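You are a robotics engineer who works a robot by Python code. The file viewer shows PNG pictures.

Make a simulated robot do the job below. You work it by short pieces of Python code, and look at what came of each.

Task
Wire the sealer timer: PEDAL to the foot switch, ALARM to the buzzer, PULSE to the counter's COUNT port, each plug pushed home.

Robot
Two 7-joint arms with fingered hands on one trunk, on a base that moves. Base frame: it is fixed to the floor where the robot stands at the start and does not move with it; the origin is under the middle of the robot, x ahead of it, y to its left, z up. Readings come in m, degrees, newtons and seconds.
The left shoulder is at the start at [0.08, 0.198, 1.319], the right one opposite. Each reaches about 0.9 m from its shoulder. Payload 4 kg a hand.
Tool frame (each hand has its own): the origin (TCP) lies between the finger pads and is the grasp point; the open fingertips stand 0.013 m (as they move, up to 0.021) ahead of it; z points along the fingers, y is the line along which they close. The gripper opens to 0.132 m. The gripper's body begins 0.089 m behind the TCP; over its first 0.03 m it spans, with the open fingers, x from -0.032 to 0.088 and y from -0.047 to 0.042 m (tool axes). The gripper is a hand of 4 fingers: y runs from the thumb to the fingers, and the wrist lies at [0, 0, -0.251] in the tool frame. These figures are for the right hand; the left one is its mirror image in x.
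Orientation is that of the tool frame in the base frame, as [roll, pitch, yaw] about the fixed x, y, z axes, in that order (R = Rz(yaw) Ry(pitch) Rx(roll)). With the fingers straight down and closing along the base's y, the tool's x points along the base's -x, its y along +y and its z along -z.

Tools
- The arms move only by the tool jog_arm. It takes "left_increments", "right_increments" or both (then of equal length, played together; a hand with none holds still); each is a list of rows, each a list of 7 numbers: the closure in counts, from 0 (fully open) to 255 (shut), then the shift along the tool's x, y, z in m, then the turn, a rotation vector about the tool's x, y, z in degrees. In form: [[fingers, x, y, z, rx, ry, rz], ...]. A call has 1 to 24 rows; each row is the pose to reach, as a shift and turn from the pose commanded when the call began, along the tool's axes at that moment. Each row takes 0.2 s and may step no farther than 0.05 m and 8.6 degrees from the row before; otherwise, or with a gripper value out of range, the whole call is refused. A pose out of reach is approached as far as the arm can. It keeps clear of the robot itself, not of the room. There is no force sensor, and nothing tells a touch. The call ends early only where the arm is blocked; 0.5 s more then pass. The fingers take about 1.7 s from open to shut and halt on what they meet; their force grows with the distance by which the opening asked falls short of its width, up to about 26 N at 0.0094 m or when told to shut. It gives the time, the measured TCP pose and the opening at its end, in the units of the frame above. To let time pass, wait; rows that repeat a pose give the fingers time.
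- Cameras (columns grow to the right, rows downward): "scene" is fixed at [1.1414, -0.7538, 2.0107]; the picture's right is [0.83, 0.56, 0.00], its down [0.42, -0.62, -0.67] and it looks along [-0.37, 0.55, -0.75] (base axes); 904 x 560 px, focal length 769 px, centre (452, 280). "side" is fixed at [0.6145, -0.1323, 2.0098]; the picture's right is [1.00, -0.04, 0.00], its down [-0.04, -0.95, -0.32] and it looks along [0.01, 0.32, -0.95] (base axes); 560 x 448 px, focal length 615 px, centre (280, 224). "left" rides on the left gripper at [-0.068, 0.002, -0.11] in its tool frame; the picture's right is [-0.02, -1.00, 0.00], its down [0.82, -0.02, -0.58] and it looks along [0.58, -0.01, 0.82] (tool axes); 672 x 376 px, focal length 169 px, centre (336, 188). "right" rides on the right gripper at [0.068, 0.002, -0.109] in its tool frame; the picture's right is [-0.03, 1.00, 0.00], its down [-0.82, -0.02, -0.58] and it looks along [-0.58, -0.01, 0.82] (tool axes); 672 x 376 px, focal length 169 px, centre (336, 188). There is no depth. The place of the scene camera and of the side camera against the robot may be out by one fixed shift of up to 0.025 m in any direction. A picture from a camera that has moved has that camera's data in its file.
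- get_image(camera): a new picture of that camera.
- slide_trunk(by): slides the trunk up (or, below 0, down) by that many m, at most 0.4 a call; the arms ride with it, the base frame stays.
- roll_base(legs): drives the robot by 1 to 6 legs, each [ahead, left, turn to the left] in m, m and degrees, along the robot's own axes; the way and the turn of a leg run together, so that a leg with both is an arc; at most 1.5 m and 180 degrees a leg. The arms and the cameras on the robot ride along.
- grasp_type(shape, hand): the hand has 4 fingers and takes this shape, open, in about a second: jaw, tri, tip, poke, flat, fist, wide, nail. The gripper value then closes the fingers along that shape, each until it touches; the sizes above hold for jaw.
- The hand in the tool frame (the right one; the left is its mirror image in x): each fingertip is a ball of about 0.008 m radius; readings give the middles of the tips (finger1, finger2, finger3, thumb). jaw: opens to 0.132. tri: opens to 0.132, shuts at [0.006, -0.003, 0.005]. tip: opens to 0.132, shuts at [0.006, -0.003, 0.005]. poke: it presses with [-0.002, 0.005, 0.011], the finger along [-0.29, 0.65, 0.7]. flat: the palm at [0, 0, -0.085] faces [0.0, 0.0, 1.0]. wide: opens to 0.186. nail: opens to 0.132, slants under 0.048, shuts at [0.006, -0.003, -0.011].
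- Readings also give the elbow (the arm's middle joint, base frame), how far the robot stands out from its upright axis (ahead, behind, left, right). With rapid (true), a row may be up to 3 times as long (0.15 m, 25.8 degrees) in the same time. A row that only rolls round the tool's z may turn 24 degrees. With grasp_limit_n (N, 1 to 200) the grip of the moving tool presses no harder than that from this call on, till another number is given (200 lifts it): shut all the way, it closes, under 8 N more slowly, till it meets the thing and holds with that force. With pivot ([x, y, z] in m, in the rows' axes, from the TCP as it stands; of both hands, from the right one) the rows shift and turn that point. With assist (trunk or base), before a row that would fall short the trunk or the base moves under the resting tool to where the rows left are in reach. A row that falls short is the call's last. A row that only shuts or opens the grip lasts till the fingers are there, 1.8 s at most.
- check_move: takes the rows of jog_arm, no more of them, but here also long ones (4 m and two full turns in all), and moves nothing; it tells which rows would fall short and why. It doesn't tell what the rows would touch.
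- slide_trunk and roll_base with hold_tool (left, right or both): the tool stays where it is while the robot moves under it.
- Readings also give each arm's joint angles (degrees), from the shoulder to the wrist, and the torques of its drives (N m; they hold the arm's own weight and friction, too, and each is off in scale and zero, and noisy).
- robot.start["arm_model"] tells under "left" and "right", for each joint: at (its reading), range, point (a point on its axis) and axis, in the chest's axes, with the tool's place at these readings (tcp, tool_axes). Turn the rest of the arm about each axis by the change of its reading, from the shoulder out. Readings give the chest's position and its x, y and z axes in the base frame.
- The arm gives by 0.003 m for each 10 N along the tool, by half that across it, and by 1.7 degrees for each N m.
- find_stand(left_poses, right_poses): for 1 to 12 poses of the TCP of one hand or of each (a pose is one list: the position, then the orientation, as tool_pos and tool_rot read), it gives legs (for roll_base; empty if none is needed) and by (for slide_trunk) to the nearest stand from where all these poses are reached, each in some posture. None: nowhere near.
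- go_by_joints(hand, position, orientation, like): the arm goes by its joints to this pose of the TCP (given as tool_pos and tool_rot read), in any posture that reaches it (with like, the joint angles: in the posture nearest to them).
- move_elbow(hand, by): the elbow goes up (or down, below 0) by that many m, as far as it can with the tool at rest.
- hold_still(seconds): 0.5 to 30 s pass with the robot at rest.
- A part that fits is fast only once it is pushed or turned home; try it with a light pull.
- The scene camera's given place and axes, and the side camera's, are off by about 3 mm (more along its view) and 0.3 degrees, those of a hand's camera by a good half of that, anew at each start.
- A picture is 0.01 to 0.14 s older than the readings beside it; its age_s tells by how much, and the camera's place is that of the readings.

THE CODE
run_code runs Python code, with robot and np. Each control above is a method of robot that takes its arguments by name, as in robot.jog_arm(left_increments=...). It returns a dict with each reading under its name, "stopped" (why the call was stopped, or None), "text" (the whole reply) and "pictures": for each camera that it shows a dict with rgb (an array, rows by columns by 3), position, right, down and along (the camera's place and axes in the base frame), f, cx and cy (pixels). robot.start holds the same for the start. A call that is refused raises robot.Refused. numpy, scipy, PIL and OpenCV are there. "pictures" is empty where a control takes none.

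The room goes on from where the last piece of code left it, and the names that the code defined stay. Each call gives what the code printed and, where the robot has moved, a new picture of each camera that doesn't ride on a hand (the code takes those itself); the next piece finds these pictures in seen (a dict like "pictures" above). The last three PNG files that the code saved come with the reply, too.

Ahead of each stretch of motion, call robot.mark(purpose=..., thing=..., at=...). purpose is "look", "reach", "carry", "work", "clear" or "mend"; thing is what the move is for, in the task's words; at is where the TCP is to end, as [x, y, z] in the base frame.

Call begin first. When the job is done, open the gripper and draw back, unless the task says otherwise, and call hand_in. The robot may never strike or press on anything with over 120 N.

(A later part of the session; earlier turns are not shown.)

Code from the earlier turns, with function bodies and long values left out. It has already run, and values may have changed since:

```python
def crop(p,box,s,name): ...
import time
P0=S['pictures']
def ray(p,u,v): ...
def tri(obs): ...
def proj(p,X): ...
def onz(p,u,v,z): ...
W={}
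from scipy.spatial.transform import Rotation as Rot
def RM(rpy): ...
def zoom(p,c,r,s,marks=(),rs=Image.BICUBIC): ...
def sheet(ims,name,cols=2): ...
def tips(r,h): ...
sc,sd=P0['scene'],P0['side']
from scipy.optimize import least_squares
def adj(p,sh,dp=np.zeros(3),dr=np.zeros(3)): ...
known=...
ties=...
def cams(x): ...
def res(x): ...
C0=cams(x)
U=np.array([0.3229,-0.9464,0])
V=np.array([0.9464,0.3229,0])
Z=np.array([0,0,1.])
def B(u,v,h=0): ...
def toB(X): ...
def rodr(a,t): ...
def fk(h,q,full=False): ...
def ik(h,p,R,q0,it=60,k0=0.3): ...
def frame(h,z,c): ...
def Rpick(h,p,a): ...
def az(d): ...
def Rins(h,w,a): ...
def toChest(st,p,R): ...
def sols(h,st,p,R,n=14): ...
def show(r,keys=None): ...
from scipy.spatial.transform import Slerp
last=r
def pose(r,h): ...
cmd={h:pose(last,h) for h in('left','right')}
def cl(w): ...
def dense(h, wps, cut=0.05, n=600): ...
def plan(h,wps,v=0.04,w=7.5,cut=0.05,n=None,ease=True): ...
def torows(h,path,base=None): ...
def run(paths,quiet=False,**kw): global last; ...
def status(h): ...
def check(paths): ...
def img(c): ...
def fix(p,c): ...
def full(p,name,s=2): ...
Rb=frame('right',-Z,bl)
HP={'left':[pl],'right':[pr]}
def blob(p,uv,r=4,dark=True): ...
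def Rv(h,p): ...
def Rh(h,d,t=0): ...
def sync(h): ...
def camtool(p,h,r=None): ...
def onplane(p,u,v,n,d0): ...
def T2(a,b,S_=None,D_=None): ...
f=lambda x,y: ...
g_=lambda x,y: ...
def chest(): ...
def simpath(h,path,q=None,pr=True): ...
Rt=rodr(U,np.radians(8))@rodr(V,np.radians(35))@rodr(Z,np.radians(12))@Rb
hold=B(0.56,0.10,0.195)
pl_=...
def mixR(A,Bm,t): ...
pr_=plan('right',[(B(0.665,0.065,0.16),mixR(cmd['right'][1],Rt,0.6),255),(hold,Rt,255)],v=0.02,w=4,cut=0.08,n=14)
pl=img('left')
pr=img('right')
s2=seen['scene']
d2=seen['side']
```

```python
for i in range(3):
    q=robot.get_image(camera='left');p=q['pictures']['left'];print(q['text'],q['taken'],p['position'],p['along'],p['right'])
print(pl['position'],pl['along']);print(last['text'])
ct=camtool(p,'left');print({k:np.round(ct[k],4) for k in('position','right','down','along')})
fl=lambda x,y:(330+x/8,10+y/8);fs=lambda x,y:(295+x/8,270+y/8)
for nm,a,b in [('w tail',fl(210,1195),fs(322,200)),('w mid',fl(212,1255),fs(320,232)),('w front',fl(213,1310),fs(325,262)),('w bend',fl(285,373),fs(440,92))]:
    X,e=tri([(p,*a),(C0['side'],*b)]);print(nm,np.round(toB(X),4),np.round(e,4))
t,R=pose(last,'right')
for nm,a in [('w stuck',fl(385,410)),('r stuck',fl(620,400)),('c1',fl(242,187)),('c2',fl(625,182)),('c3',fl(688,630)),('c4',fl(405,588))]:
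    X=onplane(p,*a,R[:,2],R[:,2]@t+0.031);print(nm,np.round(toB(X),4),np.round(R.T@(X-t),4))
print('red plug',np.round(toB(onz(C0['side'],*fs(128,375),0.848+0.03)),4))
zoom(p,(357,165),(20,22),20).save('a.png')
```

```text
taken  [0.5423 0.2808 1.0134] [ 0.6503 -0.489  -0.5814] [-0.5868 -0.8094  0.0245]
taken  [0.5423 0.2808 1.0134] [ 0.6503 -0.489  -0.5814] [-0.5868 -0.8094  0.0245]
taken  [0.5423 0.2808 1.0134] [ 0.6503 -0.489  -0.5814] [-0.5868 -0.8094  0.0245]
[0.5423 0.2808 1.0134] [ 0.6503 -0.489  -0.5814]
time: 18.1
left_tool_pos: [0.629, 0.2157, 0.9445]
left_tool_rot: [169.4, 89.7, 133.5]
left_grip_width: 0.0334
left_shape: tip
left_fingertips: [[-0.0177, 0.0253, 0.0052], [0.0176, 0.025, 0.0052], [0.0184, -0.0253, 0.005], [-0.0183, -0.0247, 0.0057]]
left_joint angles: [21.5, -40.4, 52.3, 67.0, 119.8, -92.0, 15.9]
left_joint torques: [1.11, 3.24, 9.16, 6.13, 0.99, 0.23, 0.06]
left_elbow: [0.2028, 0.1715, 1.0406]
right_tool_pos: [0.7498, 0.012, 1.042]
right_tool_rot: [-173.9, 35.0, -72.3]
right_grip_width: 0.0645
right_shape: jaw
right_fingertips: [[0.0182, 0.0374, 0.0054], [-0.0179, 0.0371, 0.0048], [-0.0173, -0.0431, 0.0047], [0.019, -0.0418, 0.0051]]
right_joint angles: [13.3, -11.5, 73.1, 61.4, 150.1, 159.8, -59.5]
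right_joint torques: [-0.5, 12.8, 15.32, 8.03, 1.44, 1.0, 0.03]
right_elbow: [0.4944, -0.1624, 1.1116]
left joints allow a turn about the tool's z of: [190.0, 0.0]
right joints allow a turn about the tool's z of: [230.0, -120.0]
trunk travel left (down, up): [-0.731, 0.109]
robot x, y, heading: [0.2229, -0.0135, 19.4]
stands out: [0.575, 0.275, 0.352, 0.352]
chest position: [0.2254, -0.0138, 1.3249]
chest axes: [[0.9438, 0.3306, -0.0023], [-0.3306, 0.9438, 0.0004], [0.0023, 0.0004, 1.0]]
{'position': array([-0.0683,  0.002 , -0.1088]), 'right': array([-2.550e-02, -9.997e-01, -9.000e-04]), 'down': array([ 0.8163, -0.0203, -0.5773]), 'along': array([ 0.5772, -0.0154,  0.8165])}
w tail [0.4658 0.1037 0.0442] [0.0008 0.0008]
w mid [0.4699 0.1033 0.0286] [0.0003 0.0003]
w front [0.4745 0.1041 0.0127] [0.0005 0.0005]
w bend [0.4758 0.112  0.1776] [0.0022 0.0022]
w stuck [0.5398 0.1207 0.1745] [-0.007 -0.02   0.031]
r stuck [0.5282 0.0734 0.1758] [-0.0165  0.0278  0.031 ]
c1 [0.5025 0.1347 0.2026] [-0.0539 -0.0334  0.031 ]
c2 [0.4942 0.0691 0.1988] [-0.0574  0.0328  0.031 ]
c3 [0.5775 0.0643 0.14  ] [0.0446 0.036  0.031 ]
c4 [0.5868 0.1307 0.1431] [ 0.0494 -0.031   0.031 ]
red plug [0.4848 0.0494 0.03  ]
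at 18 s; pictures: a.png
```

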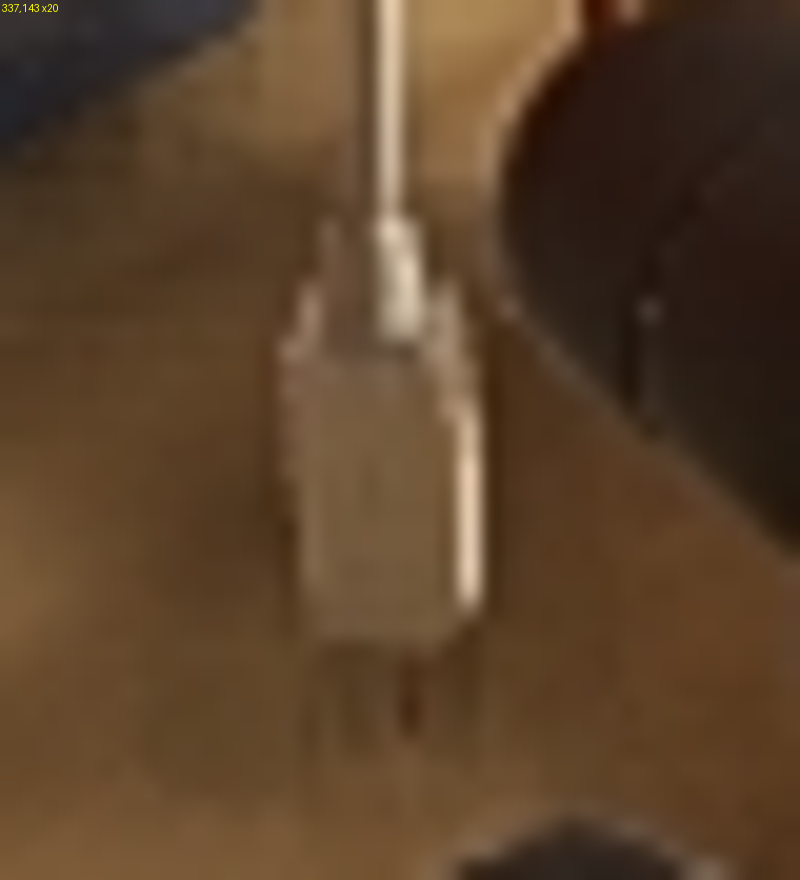

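```python
sync('right');sync('left')
Rt2=rodr(U,np.radians(9))@rodr(V,np.radians(4))@cmd['right'][1]
hold2=cmd['right'][0]+0.05*Z-0.004*V
pr_=plan('right',[(hold2,Rt2,255)],n=7)
simpath('right',pr_[-1:])
RL=Rh('left',-64)
AOFF={'left':np.array([0.018,0,0.005]),'right':np.array([-0.018,0,0.005])}
def tcpA(h,A,R): return np.array(A)-R@AOFF[h]
preL=tcpA('left',B(0.47,0.104,0.087)-0.05*az(-64),RL)
pl_=plan('left',[(preL,RL,cl(0.034))],n=7)
simpath('left',pl_[-1:])
c=check({'right':pr_,'left':pl_})
if 'every row' in c['text']:
    robot.mark(purpose='reach',thing='white plug',at=preL.tolist())
    run({'right':pr_,'left':pl_})
    pl=img('left');HP['left'].append(pl);full(pl,'a.png')
```

```text
[ 17 -14  73  71 159 158 -57] 0.0 elbow [ 0.65 -0.21  0.26]
[  4 -30  50  61 117 -81  14] 0.0 elbow [ 0.22 -0.33  0.19]
every row is in reach
left fingertips at the last pose, as now bent (base frame): [[0.709, 0.155, 0.971], [0.71, 0.154, 0.935], [0.674, 0.119, 0.935], [0.674, 0.12, 0.971]]
right fingertips at the last pose, as now bent (base frame): [[0.72, -0.007, 1.069], [0.709, 0.019, 1.092], [0.784, 0.037, 1.111], [0.796, 0.011, 1.087]]
right t 20.0 B [0.5628 0.0972 0.2455] err mm(uvz) [1.3 4.1 1.5] rot err [-0.4 -0.4  0.1] w 0.0644 q [16.7, -13.5, 73.9, 70.0, 159.9, 157.6, -56.7]
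left t 20.0 B [0.42   0.0804 0.1062] err mm(uvz) [-0.5  0.5  1.2] rot err [ 0.5 -0.   0. ] w 0.0334 q [4.6, -30.0, 49.7, 62.2, 117.0, -82.6, 14.9]
at 20 s; pictures: scene, side, a.png
```

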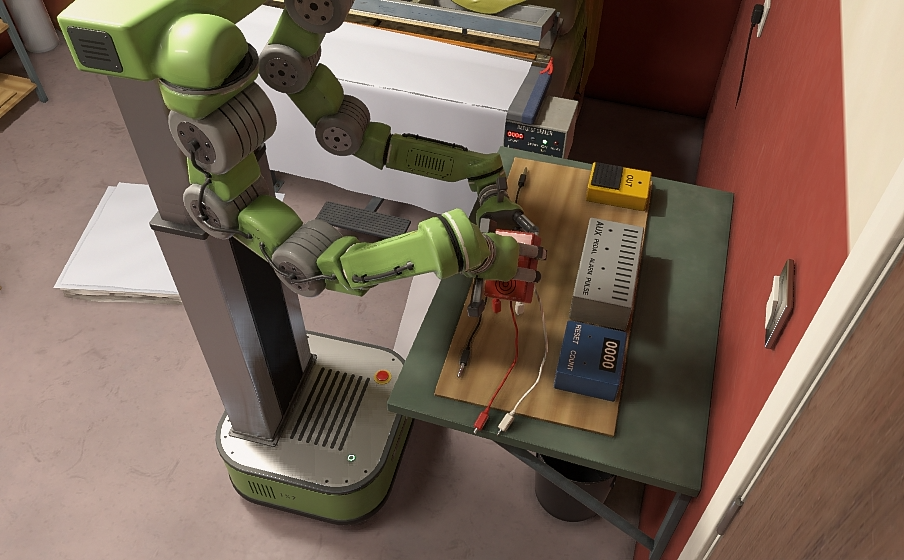

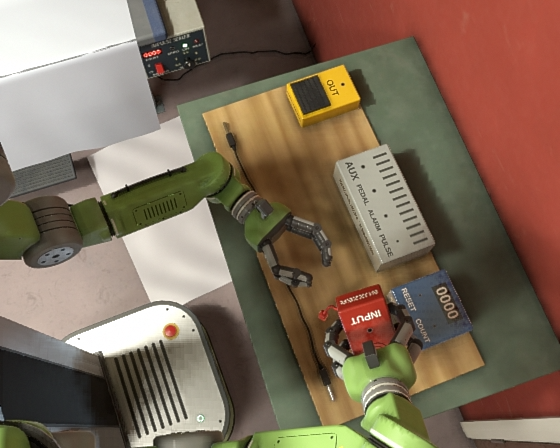

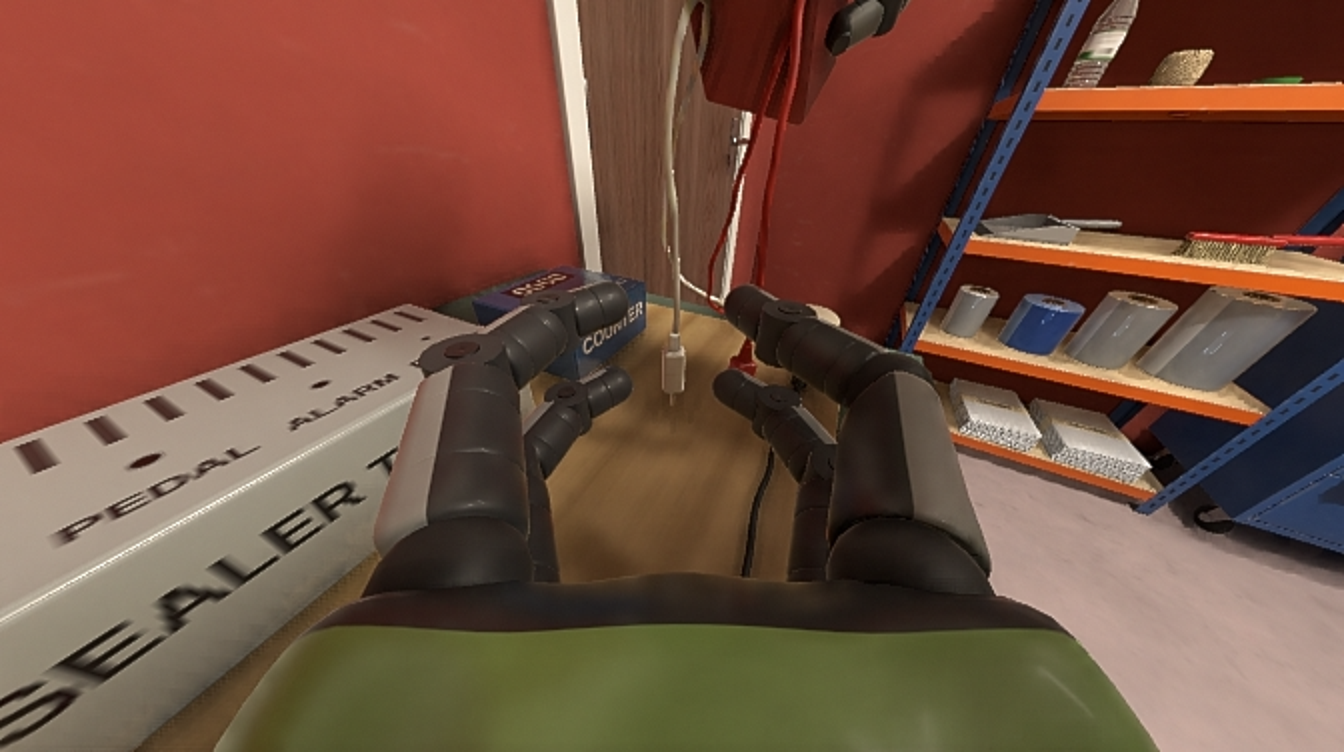

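```python
s3=seen['scene'];d3=seen['side']
sheet([zoom(pl,(337,185),(22,25),16),zoom(s3,(510,308),(22,25),16),zoom(d3,(335,305),(22,25),16)],'a.png',3)
```

```text
at 20 s; pictures: none, as the robot has not moved
```

View /workdir/runs/start0/a.png

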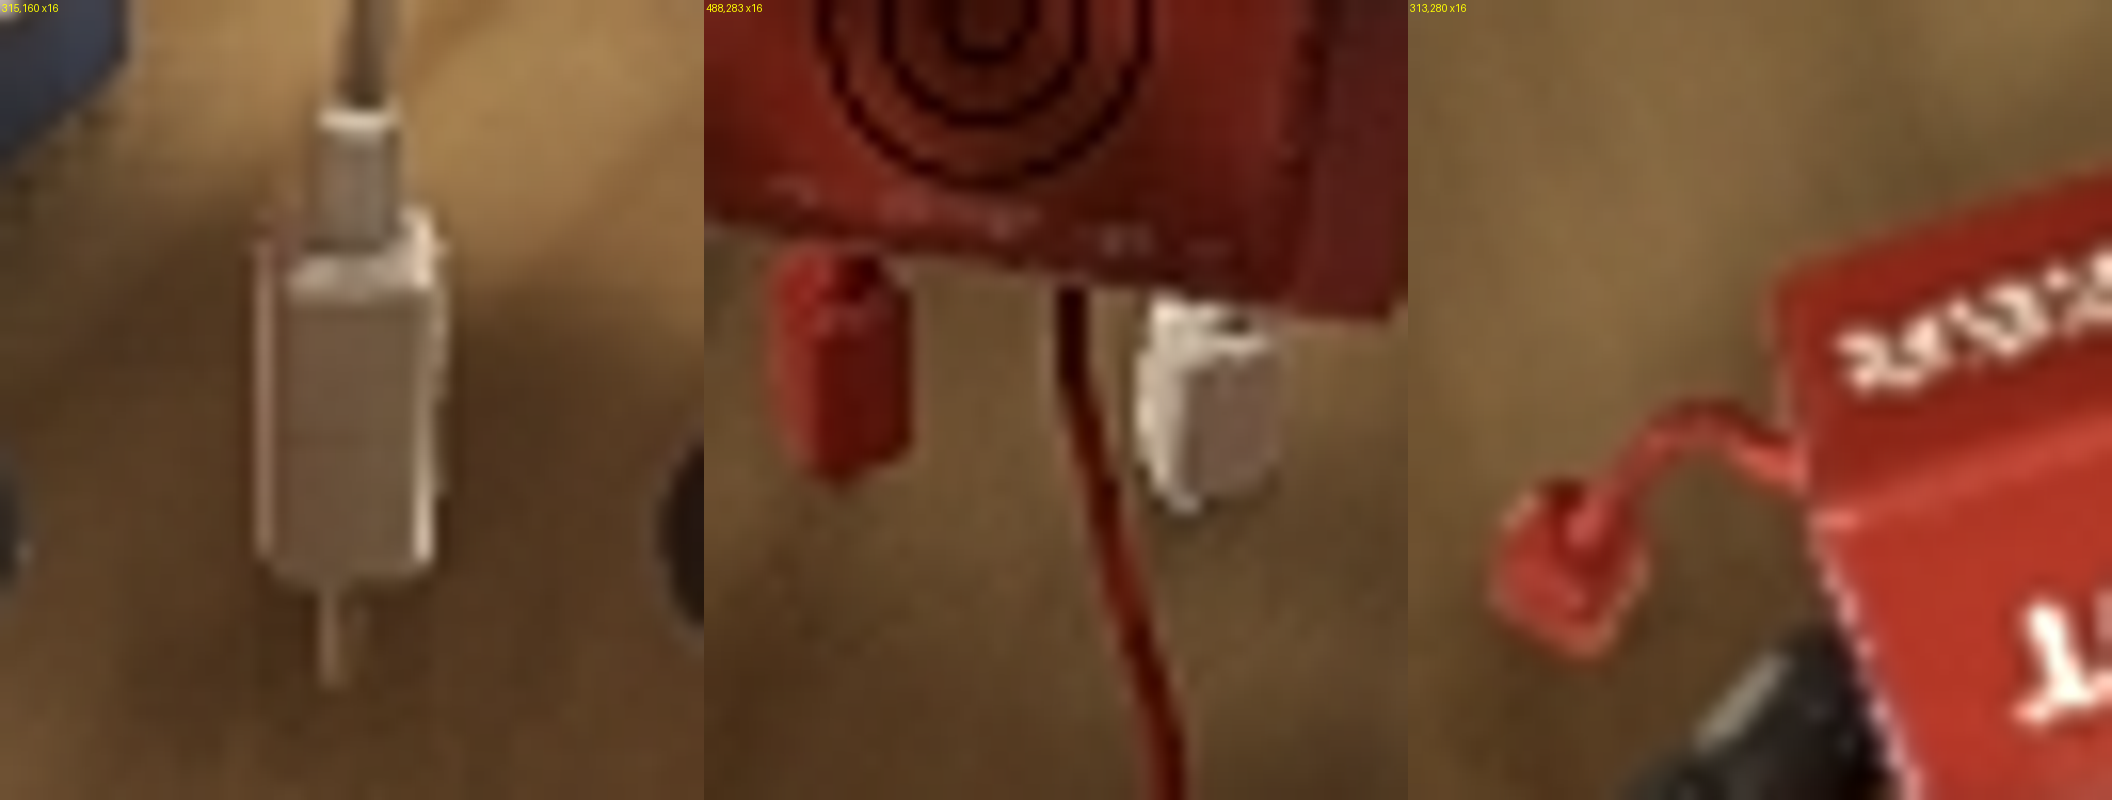

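```python
def gray(p): return np.asarray(p['rgb']).astype(float).mean(2)
# subpixel port centres in the fixed cameras
PORTS=['aux','pedal','alarm','pulse','out','reset','count']
OBS=[]  # (picture, camkind, pointname, uv, sigma)
for k in PORTS:
    for c in('scene','side'):
        uv=blob(P0[c],proj(C0[c],W[k]),3.2 if k in('aux','pedal','alarm','out') else 2.6);OBS.append((P0[c],c,k,uv,0.2))
for k in('b_nl','b_nr','b_fr','input'):
    for c,u,v in ties[k]:
        OBS.append((P0[c],c,k,np.array([u,v]),0.6))
def addport(p,h,k,r=4,uv=None):
    uv=blob(p,proj(p,W[k]) if uv is None else uv,r);OBS.append((p,h,k,uv,0.4));print(k,np.round(uv,2),np.round(proj(p,W[k]),2))
addport(HP['right'][1],'right','pulse',5,(123.2,88));addport(HP['right'][1],'right','alarm',5);addport(HP['right'][1],'right','input',4,(335.8,168.7));addport(HP['right'][1],'right','out',3,(288.7,275))
addport(HP['right'][0],'right','count',4,(597,158));addport(HP['right'][0],'right','reset',4,(647.5,157))
addport(HP['right'][2],'right','pedal',8,(120,243))
addport(pr,'right','count',4,(200,40));addport(pr,'right','reset',3,(239,93))
addport(HP['left'][2],'left','out',6,(180.5,193))
addport(HP['left'][3],'left','aux',6,(153,166.5));addport(HP['left'][3],'left','pedal',4,(205,151));addport(HP['left'][3],'left','alarm',4,(245,140))
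addport(HP['left'][4],'left','pedal',10,(73,230.5));addport(HP['left'][4],'left','alarm',6,(160,192))
OBS.append((HP['left'][0],'left','b_nl',np.array([585,217])/2,0.6))
# fingertips in the hand cameras (tool frame)
TIPOBS=[('left',[-0.018,0.0258,0.0052],(606/2,303/2)),('left',[-0.018,-0.0258,0.0052],(747/2,306/2)),('left',[0.018,0.0258,0.0052],(613/2,383/2)),('left',[0.018,-0.0258,0.0052],(734/2,386/2))]
def camaxes(p): return np.column_stack([p['right'],p['down'],p['along']])
def adjloc(p,e):
    A=camaxes(p);return adj(p,0,A@e[:3],A@e[3:])
NOM={'left':dict(position=np.array([-0.0683,0.002,-0.1095]),right=np.array([-0.0255,-0.9997,0.0]),down=np.array([0.8163,-0.0208,-0.5773]),along=np.array([0.5772,-0.0147,0.8165]),f=168.8,cx=336.,cy=188.),
'right':dict(position=np.array([0.0683,0.002,-0.1095]),right=np.array([-0.0255,0.9997,0.0]),down=np.array([-0.8163,-0.0208,-0.5773]),along=np.array([-0.5772,-0.0147,0.8165]),f=168.8,cx=336.,cy=188.)}
ME={}
def bundle():
    global C0
    pn=sorted({o[2] for o in OBS});pics=[]
    for o in OBS:
        if o[1] in('left','right') and not any(o[0] is q for q in pics): pics.append(o[0])
    ix=lambda p:[i for i,q in enumerate(pics) if q is p][0]
    n0=27;n1=n0+3*len(pn)
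    def un(x): return {'scene':adj(sc,x[0:3],x[3:6],x[6:9]),'side':adj(sd,x[0:3],x[9:12],x[12:15])},{'left':x[15:21],'right':x[21:27]}
    def res(x):
        C,M=un(x);r=[];Xs={k:x[n0+3*i:n0+3*i+3] for i,k in enumerate(pn)}
        PP=[None]*len(pics)
        for p,c,k,uv,s in OBS:
            if c in C: q=C[c]
            else:
                i=ix(p)
                if PP[i] is None: PP[i]=adjloc(p,M[c]+x[n1+6*i:n1+6*i+6])
                q=PP[i]
            r+=list((proj(q,Xs[k])-uv)/s)
        for c,X,uv in known: r+=list((proj(C[c],X)-uv)/1.0)
        for h,X,uv in TIPOBS: r+=list((proj(adjloc(NOM[h],M[h]),X)-uv)/1.0)
        for k in('aux','alarm','pulse'): r.append((Xs[k][2]-Xs['pedal'][2])/0.0002)
        r.append((Xs['reset'][2]-Xs['count'][2])/0.0002)
        for k in('b_nr','b_fr'): r.append((Xs[k][2]-Xs['b_nl'][2])/0.0003)
        r+=list(x[0:3]/0.02)+list(x[3:6]/0.003)+list(x[6:9]/0.005)+list(x[9:12]/0.003)+list(x[12:15]/0.005)+list(x[15:18]/0.0015)+list(x[18:21]/0.003)+list(x[21:24]/0.0015)+list(x[24:27]/0.003)
        r+=list((x[n1:].reshape(-1,6)/np.array([0.0006]*3+[0.002]*3)).ravel())
        return np.array(r)
    x0=np.concatenate([np.zeros(n0)]+[W[k] for k in pn]+[np.zeros(6*len(pics))])
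    so=least_squares(res,x0,loss='soft_l1',f_scale=2,x_scale=0.001);x=so.x
    C,M=un(x);C0.update(C);ME.update(M)
    for i,k in enumerate(pn): W[k]=x[n0+3*i:n0+3*i+3];print(k,np.round(toB(W[k]),4),end='; ')
    print('\nrms',np.sqrt(np.mean(so.fun**2)),np.round(x[:27],4));print(np.round(so.fun[:2*len(OBS)].reshape(-1,2)[-18:].T,1))
bundle()
def hc(p,h): return adjloc(p,ME[h])
X,e=tri([(hc(pl,'left'),336.8,184.6),(C0['scene'],519.6,307.9)]);print(np.round(toB(X),4),e)
t,R=pose(last,'left');print('in tool',np.round(R.T@(X-t),4))
```

```text
Traceback (most recent call last):
  File "code20", line 8, in <module>
    uv=blob(P0[c],proj(C0[c],W[k]),3.2 if k in('aux','pedal','alarm','out') else 2.6);OBS.append((P0[c],c,k,uv,0.2))
  File "code9", line 5, in blob
    x0,y0=int(round(u-r-1)),int(round(v-r-1));w=g[y0:y0+2*r+3,x0:x0+2*r+3]
                                                ~^^^^^^^^^^^^^^^^^^^^^^^^^
TypeError: slice indices must be integers or None or have an __index__ method
at 20 s; pictures: none, as the robot has not moved
```

```python
def blob(p,uv,r=4,dark=True):
    g=gray(p);u,v=uv;n=int(np.ceil(r))+2
    for it in range(4):
        x0,y0=max(0,int(round(u))-n),max(0,int(round(v))-n);w=g[y0:y0+2*n+1,x0:x0+2*n+1]
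        yy,xx=np.mgrid[0:w.shape[0],0:w.shape[1]];xx=xx+x0+0.5;yy=yy+y0+0.5
        d=np.hypot(xx-u,yy-v);bg=np.median(w[(d>r-0.5)&(d<r+1.2)])
        a=np.clip((bg-w) if dark else (w-bg),0,None)*(d<r);a=np.clip(a-0.25*a.max(),0,None)
        u,v=(a*xx).sum()/a.sum(),(a*yy).sum()/a.sum()
    return np.array([u,v])
OBS=[]
for k in PORTS:
    for c in('scene','side'):
        uv=blob(P0[c],proj(C0[c],W[k]),3.2 if k in('aux','pedal','alarm','out') else 2.6);OBS.append((P0[c],c,k,uv,0.2))
for k in('b_nl','b_nr','b_fr','input'):
    for c,u,v in ties[k]:
        OBS.append((P0[c],c,k,np.array([u,v]),0.6))
def addport(p,h,k,r=4,uv=None):
    uv=blob(p,proj(p,W[k]) if uv is None else uv,r);OBS.append((p,h,k,uv,0.4));print(k,np.round(uv,2),np.round(proj(p,W[k]),2))
addport(HP['right'][1],'right','pulse',5,(123.2,88));addport(HP['right'][1],'right','alarm',5);addport(HP['right'][1],'right','input',4,(335.8,168.7));addport(HP['right'][1],'right','out',3,(288.7,275))
addport(HP['right'][0],'right','count',4,(597,158));addport(HP['right'][0],'right','reset',4,(647.5,157))
addport(HP['right'][2],'right','pedal',8,(120,243))
addport(pr,'right','count',4,(200,40));addport(pr,'right','reset',3,(239,93))
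addport(HP['left'][2],'left','out',6,(180.5,193))
addport(HP['left'][3],'left','aux',6,(153,166.5));addport(HP['left'][3],'left','pedal',4,(205,151));addport(HP['left'][3],'left','alarm',4,(245,140))
addport(HP['left'][4],'left','pedal',10,(73,230.5));addport(HP['left'][4],'left','alarm',6,(160,192))
OBS.append((HP['left'][0],'left','b_nl',np.array([585,217])/2,0.6))
TIPOBS=[('left',[-0.018,0.0258,0.0052],(606/2,303/2)),('left',[-0.018,-0.0258,0.0052],(747/2,306/2)),('left',[0.018,0.0258,0.0052],(613/2,383/2)),('left',[0.018,-0.0258,0.0052],(734/2,386/2))]
def camaxes(p): return np.column_stack([p['right'],p['down'],p['along']])
def adjloc(p,e):
    A=camaxes(p);return adj(p,0,A@e[:3],A@e[3:])
NOM={'left':dict(position=np.array([-0.0683,0.002,-0.1095]),right=np.array([-0.0255,-0.9997,0.0]),down=np.array([0.8163,-0.0208,-0.5773]),along=np.array([0.5772,-0.0147,0.8165]),f=168.8,cx=336.,cy=188.),
'right':dict(position=np.array([0.0683,0.002,-0.1095]),right=np.array([-0.0255,0.9997,0.0]),down=np.array([-0.8163,-0.0208,-0.5773]),along=np.array([-0.5772,-0.0147,0.8165]),f=168.8,cx=336.,cy=188.)}
ME={}
def bundle():
    global C0
    pn=sorted({o[2] for o in OBS});pics=[]
    for o in OBS:
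        if o[1] in('left','right') and not any(o[0] is q for q in pics): pics.append(o[0])
    ix=lambda p:[i for i,q in enumerate(pics) if q is p][0]
    n0=27;n1=n0+3*len(pn)
    def un(x): return {'scene':adj(sc,x[0:3],x[3:6],x[6:9]),'side':adj(sd,x[0:3],x[9:12],x[12:15])},{'left':x[15:21],'right':x[21:27]}
    def res(x):
        C,M=un(x);r=[];Xs={k:x[n0+3*i:n0+3*i+3] for i,k in enumerate(pn)}
        PP=[None]*len(pics)
        for p,c,k,uv,s in OBS:
            if c in C: q=C[c]
            else:
                i=ix(p)
                if PP[i] is None: PP[i]=adjloc(p,M[c]+x[n1+6*i:n1+6*i+6])
                q=PP[i]
            r+=list((proj(q,Xs[k])-uv)/s)
        for c,X,uv in known: r+=list((proj(C[c],X)-uv)/1.0)
        for h,X,uv in TIPOBS: r+=list((proj(adjloc(NOM[h],M[h]),X)-uv)/1.0)
        for k in('aux','alarm','pulse'): r.append((Xs[k][2]-Xs['pedal'][2])/0.0002)
        r.append((Xs['reset'][2]-Xs['count'][2])/0.0002)
        for k in('b_nr','b_fr'): r.append((Xs[k][2]-Xs['b_nl'][2])/0.0003)
        r+=list(x[0:3]/0.02)+list(x[3:6]/0.003)+list(x[6:9]/0.005)+list(x[9:12]/0.003)+list(x[12:15]/0.005)+list(x[15:18]/0.0015)+list(x[18:21]/0.003)+list(x[21:24]/0.0015)+list(x[24:27]/0.003)
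        r+=list((x[n1:].reshape(-1,6)/np.array([0.0006]*3+[0.002]*3)).ravel())
        return np.array(r)
    x0=np.concatenate([np.zeros(n0)]+[W[k] for k in pn]+[np.zeros(6*len(pics))])
    so=least_squares(res,x0,loss='soft_l1',f_scale=2,x_scale=0.001,max_nfev=40);x=so.x
    C,M=un(x);C0.update(C);ME.update(M)
    for i,k in enumerate(pn): W[k]=x[n0+3*i:n0+3*i+3];print(k,np.round(toB(W[k]),4),end='; ')
    print('\nrms',np.sqrt(np.mean(so.fun**2)),np.round(x[:27],4));print(np.round(so.fun[:2*len(OBS)].reshape(-1,2)[-18:].T,1))
bundle()
def hc(p,h): return adjloc(p,ME[h])
X,e=tri([(hc(pl,'left'),336.8,184.6),(C0['scene'],519.6,307.9)]);print(np.round(toB(X),4),e)
t,R=pose(last,'left');print('in tool',np.round(R.T@(X-t),4))
```

```text
pulse [123.17  88.01] [126.78  91.55]
alarm [176.91 146.54] [177.92 147.48]
input [335.83 168.75] [333.75 168.42]
out [288.71 275.18] [288.35 273.63]
count [596.79 158.37] [590.81 158.1 ]
reset [647.34 157.69] [638.79 157.38]
pedal [120.03 242.74] [125.53 240.45]
count [200.68  40.74] [201.84  43.77]
reset [238.73  92.63] [238.71  93.47]
out [180.57 193.14] [180.79 194.6 ]
aux [152.51 166.58] [150.66 167.49]
pedal [205.53 151.27] [203.85 152.27]
alarm [244.21 140.19] [243.09 140.39]
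pedal [ 72.69 230.6 ] [ 71.27 230.82]
alarm [160.27 192.35] [159.08 191.78]
alarm [0.3656 0.2457 0.0709]; aux [0.2589 0.246  0.0709]; b_fr [ 0.6769  0.3179 -0.0015]; b_nl [-0.0005  0.0002 -0.0016]; b_nr [ 6.774e-01 -5.000e-04 -1.600e-03]; count [0.5837 0.2453 0.0568]; input [0.2796 0.1079 0.0489]; out [0.0645 0.2892 0.0426]; pedal [0.3117 0.2458 0.0709]; pulse [0.4187 0.2456 0.071 ]; reset [0.5238 0.2453 0.0568]; 
rms 0.3675984528949295 [-0.0023  0.012  -0.0069 -0.0008  0.0016 -0.0024  0.0009 -0.0044  0.0018
  0.0007 -0.0013  0.0022 -0.0013 -0.0015 -0.0031 -0.0009  0.0006  0.0006
 -0.0005  0.0001  0.0004 -0.0013 -0.0006  0.0034  0.0026 -0.0009 -0.0007]
[[ 0.1 -0.3  0.  -0.1 -0.1 -0.4 -0.1 -0.1 -0.   0.1  0.   0.1  0.  -0.3
   0.1  0.1 -0.1  0.2]
 [-0.1 -0.1  0.4 -0.  -0.1 -0.5 -0.  -0.2 -0.1 -0.   0.1  0.1  0.   0.2
  -0.1 -0.2 -0.2  0.2]]
[0.4857 0.11   0.0498] [0.00030659597618761734, 0.0003065959761873629]
in tool [ 0.0564 -0.0015  0.072 ]
at 20 s; pictures: none, as the robot has not moved
```

```python
Xw=X.copy()
print('red',T2((496.6,306),(323.1,315.9)))
sync('left')
RL=Rh('left',-66,5)
tg=tcpA('left',Xw+0.006*Z,RL)
robot.mark(purpose='reach',thing='white plug',at=tg.tolist())
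pl_=plan('left',[(tg-0.03*az(-66)+0.004*Z,RL,cl(0.032)),(tg,RL,cl(0.028))],v=0.025,cut=0.04)
run({'left':pl_})
pl=img('left');HP['left'].append(pl)
s3=seen['scene']=img('scene');d3=img('side')
full(pl,'a.png')
tl_=tips(last,'left')
sheet([zoom(hc(pl,'left'),(337,185),(40,45),9),zoom(s3,(515,298),(25,28),14,[proj(C0['scene'],t) for t in tl_])],'b.png',2)
```

```text
red (array([0.4941, 0.0675, 0.0514]), 0.0001)
left t 22.0 B [0.4801 0.1099 0.0741] err mm(uvz) [-2.5  1.4 -0.1] rot err [-0.3 -0.4  0.1] w 0.0272 q [-6.0, -20.6, 45.6, 55.0, 110.1, -70.4, 10.2]
at 22 s; pictures: scene, side, a.png, b.png
```

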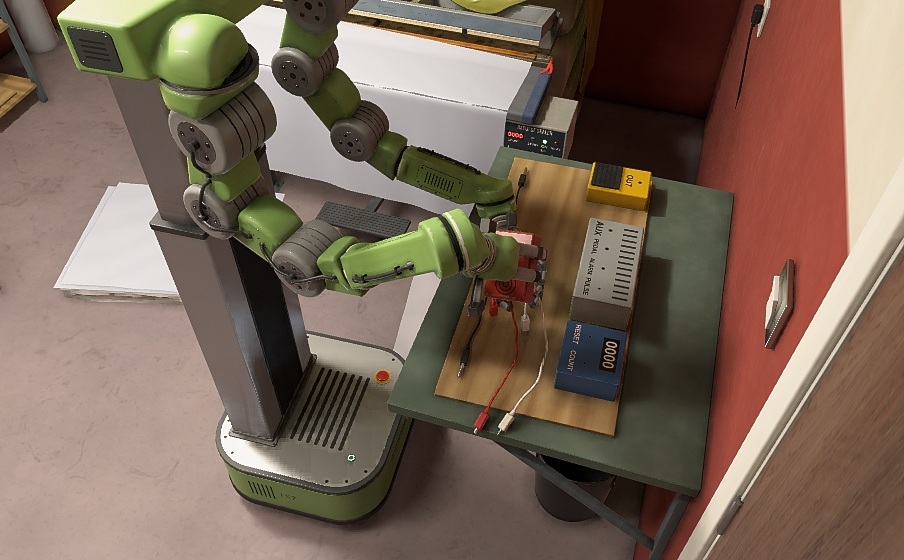

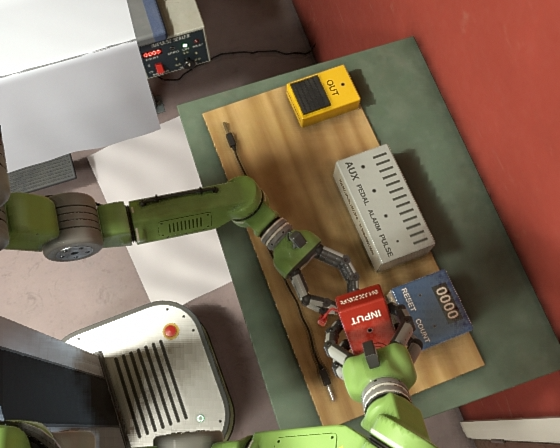

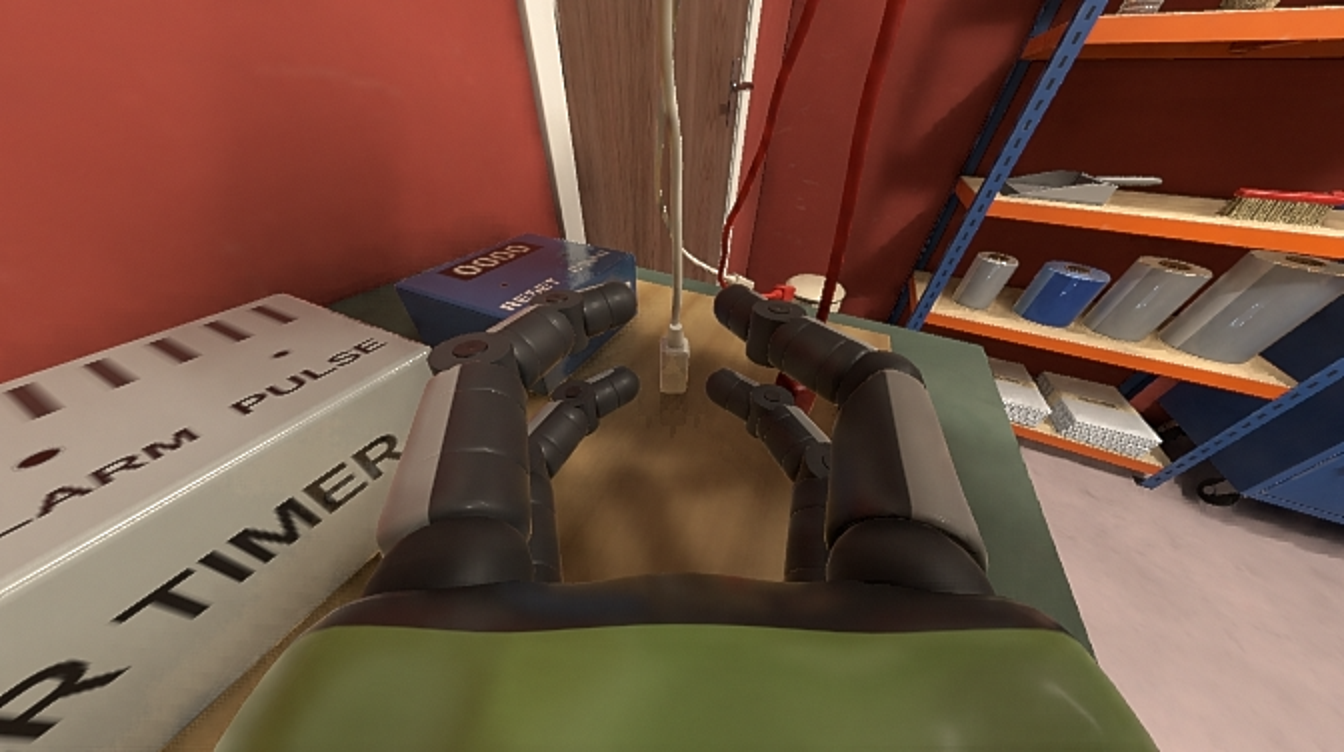

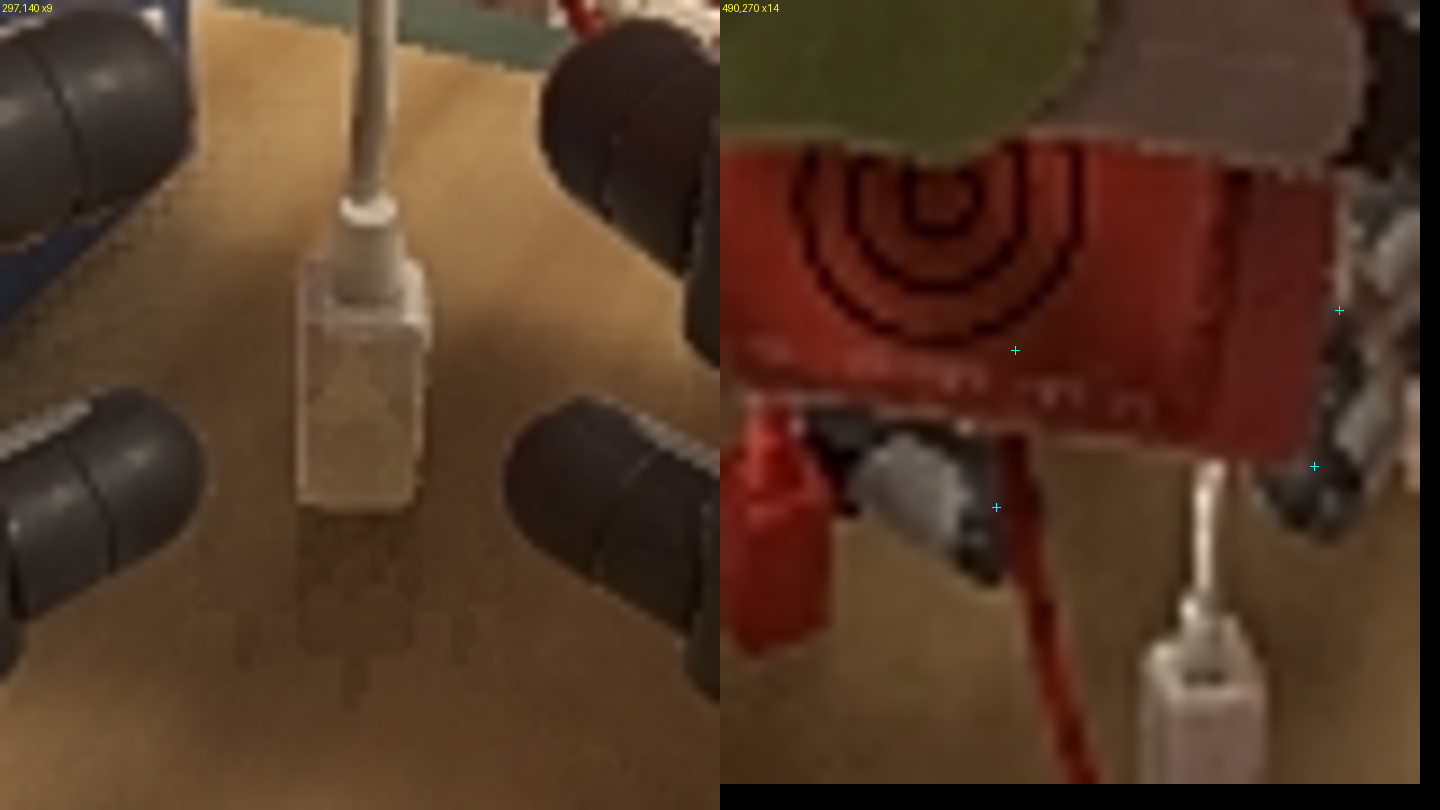

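```python
ims=[];ims2=[]
for i in range(6):
    a=img('left');b=img('scene');ims.append(zoom(a,(337,150),(40,70),3));ims2.append(zoom(b,(520,305),(40,70),3));time.sleep(0.13)
sheet(ims+ims2,'a.png',6)
pl=a;s3=b
sheet([zoom(pl,(337,185),(22,25),16),zoom(s3,(522,320),(22,25),16)],'b.png',2)
```

```text
at 23 s; pictures: a.png, b.png
```

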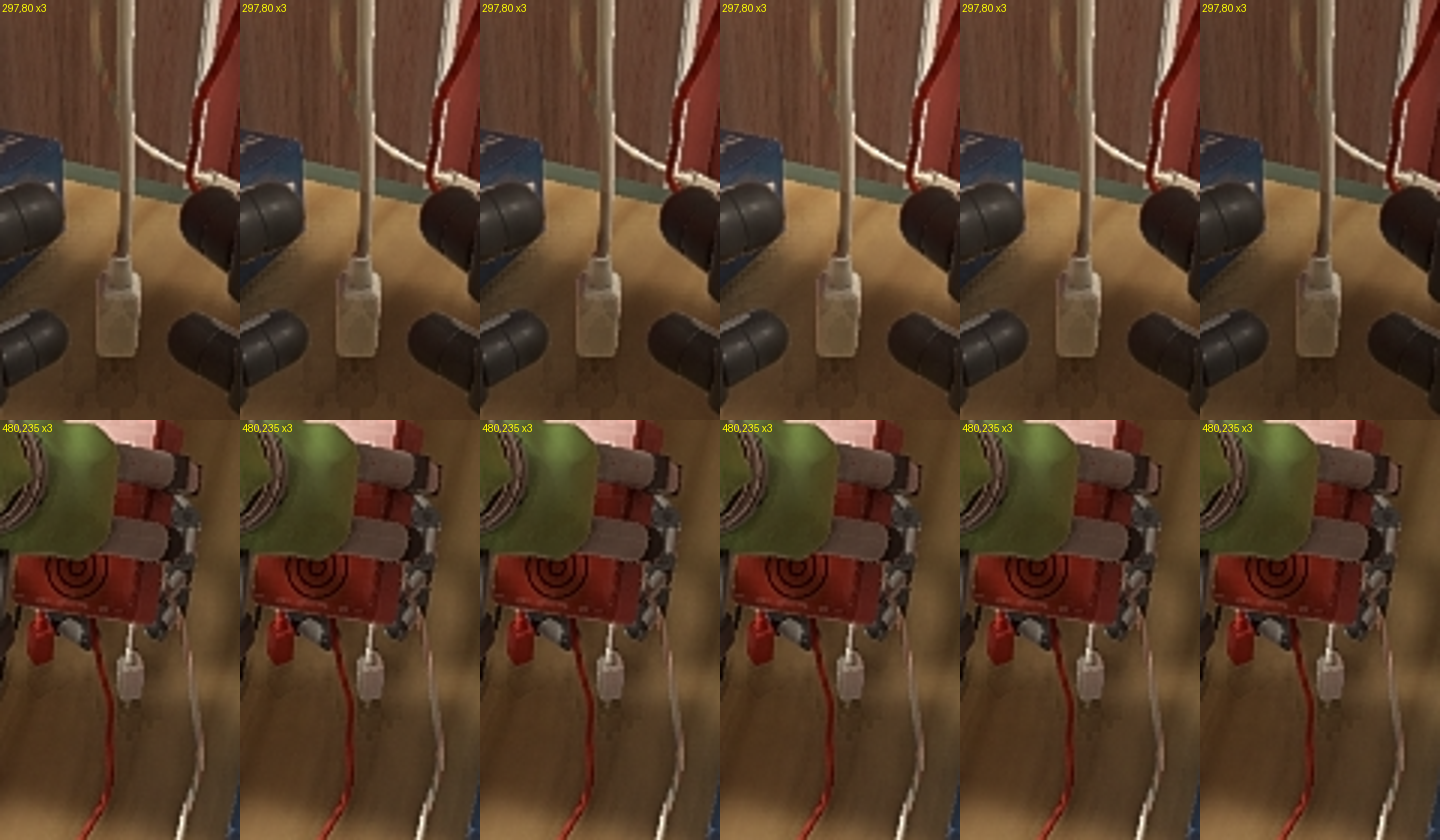

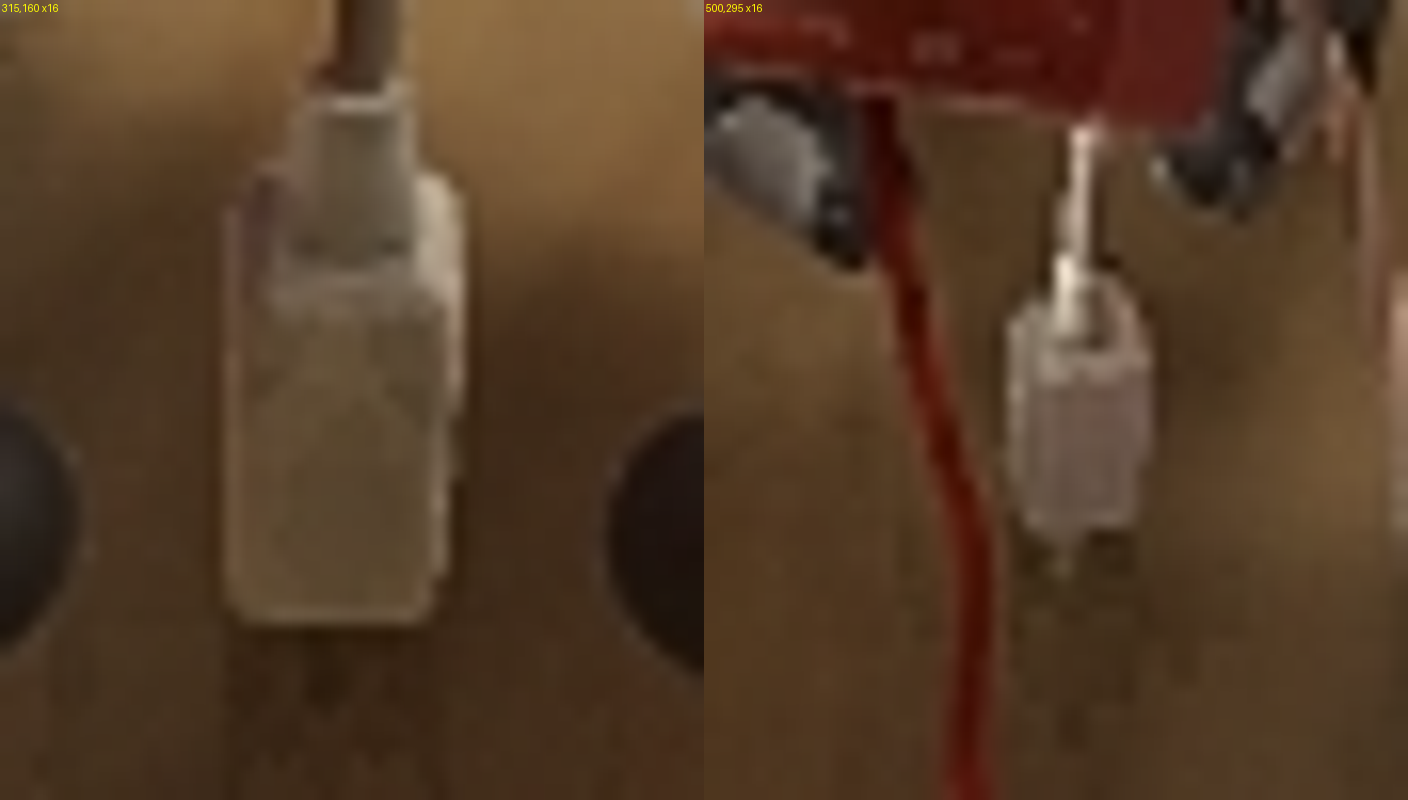

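```python
X,e=tri([(hc(pl,'left'),336.4,185.0),(C0['scene'],523.4,320.3)]);print(np.round(toB(X),4),e)
t,R=pose(last,'left');print('in tool',np.round(R.T@(X-t),4))
Xt,e=tri([(hc(pl,'left'),315+352/16,160+90/16),(C0['scene'],500+(1072-704)/16,295+262/16)]);print('relief top',np.round(toB(Xt),4),e)
print([np.round(proj(C0['scene'],q),1) for q in tips(last,'left')], 500+(1215-704)/16,295+160/16, 500+(845-704)/16,295+205/16)
X2,e=tri([(hc(pl,'left'),297+355/9,140+405/9),(C0['scene'],490+(1203-720)/14,270+742/14)]);print('before',np.round(toB(X2),4),e)
```

```text
[0.5087 0.1216 0.0444] [0.0003721258736773063, 0.0003721258736769359]
in tool [ 0.0272 -0.0012  0.0331]
relief top [0.5073 0.1199 0.0684] [0.0007209345631246743, 0.0007209345631246939]
[array([534.3, 292.2]), array([532.5, 303.3]), array([509.7, 306.3]), array([511.1, 295. ])] 531.9375 305.0 508.8125 307.8125
before [0.5122 0.1239 0.0412] [0.0011328632440718409, 0.0011328632440718498]
at 23 s; pictures: none, as the robot has not moved
```

```python
sync('left')
tg=tcpA('left',X+0.006*Z,RL)
robot.mark(purpose='reach',thing='white plug',at=tg.tolist())
run({'left':plan('left',[(tg,RL,cl(0.024))],n=3)})
def look(h,c=None,rs=(22,25),name='b.png'):
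    global pl,pr,s3,d3
    time.sleep(0.6)
    p=img(h);s3=img('scene');d3=img('side');HP[h].append(p)
    if h=='left': pl=p
    else: pr=p
    t,R=pose(last,h);A=t+R@AOFF[h] if c is None else c
    tp=tips(last,h)
    sheet([zoom(p,(337,192),(40,45),9),zoom(s3,proj(C0['scene'],A),rs,16,[proj(C0['scene'],q) for q in tp]),zoom(d3,proj(C0['side'],A),rs,16,[proj(C0['side'],q) for q in tp])],name,3)
    return p
look('left');
```

```text
left t 24.2 B [0.5078 0.1195 0.0691] err mm(uvz) [ 2.2 -0.7  0.4] rot err [-0.3  0.1  0.1] w 0.0226 q [-10.1, -17.1, 43.9, 52.6, 108.9, -65.3, 8.1]
at 25 s; pictures: scene, side
```

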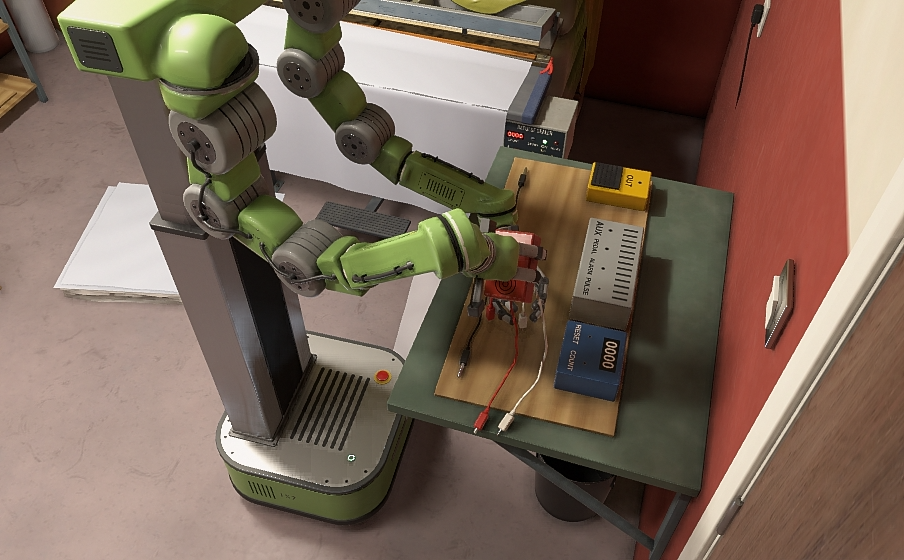

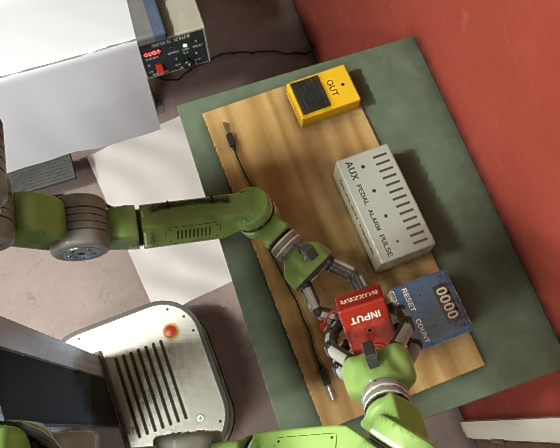

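View /workdir/runs/start0/b.png

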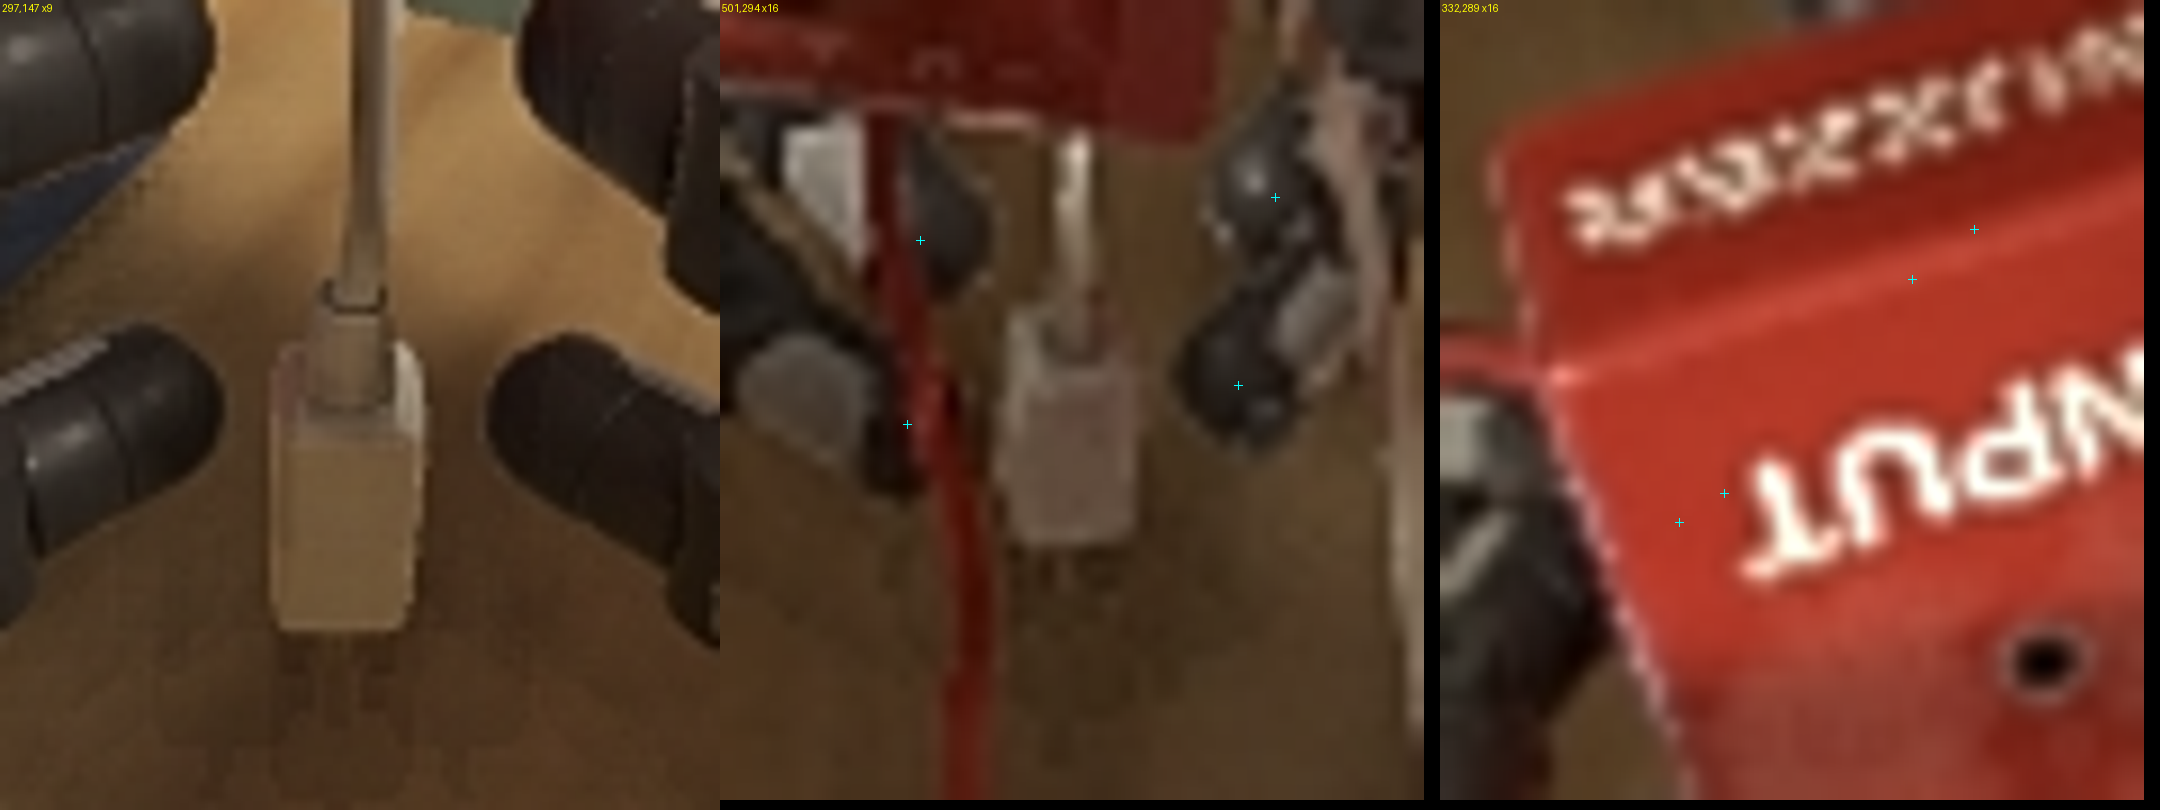

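```python
X,e=tri([(hc(pl,'left'),335.6,200.9),(C0['scene'],522.75,320.6)])
XA,e2=tri([(hc(pl,'left'),336.4,192.2),(C0['scene'],523.0,319.3)])
t,R=pose(last,'left');print(np.round(toB(X),4),e,'A in tool',np.round(R.T@(XA-t),4),e2,'plug-A',np.round(R.T@(X-XA),4))
```

```text
[0.5082 0.1205 0.0426] [0.00028919892029147416, 0.0002891989202914185] A in tool [0.0187 0.0001 0.0053] [0.00017625271171391426, 0.0001762527117136592] plug-A [ 0.0077  0.0006 -0.0022]
at 25 s; pictures: none, as the robot has not moved
```

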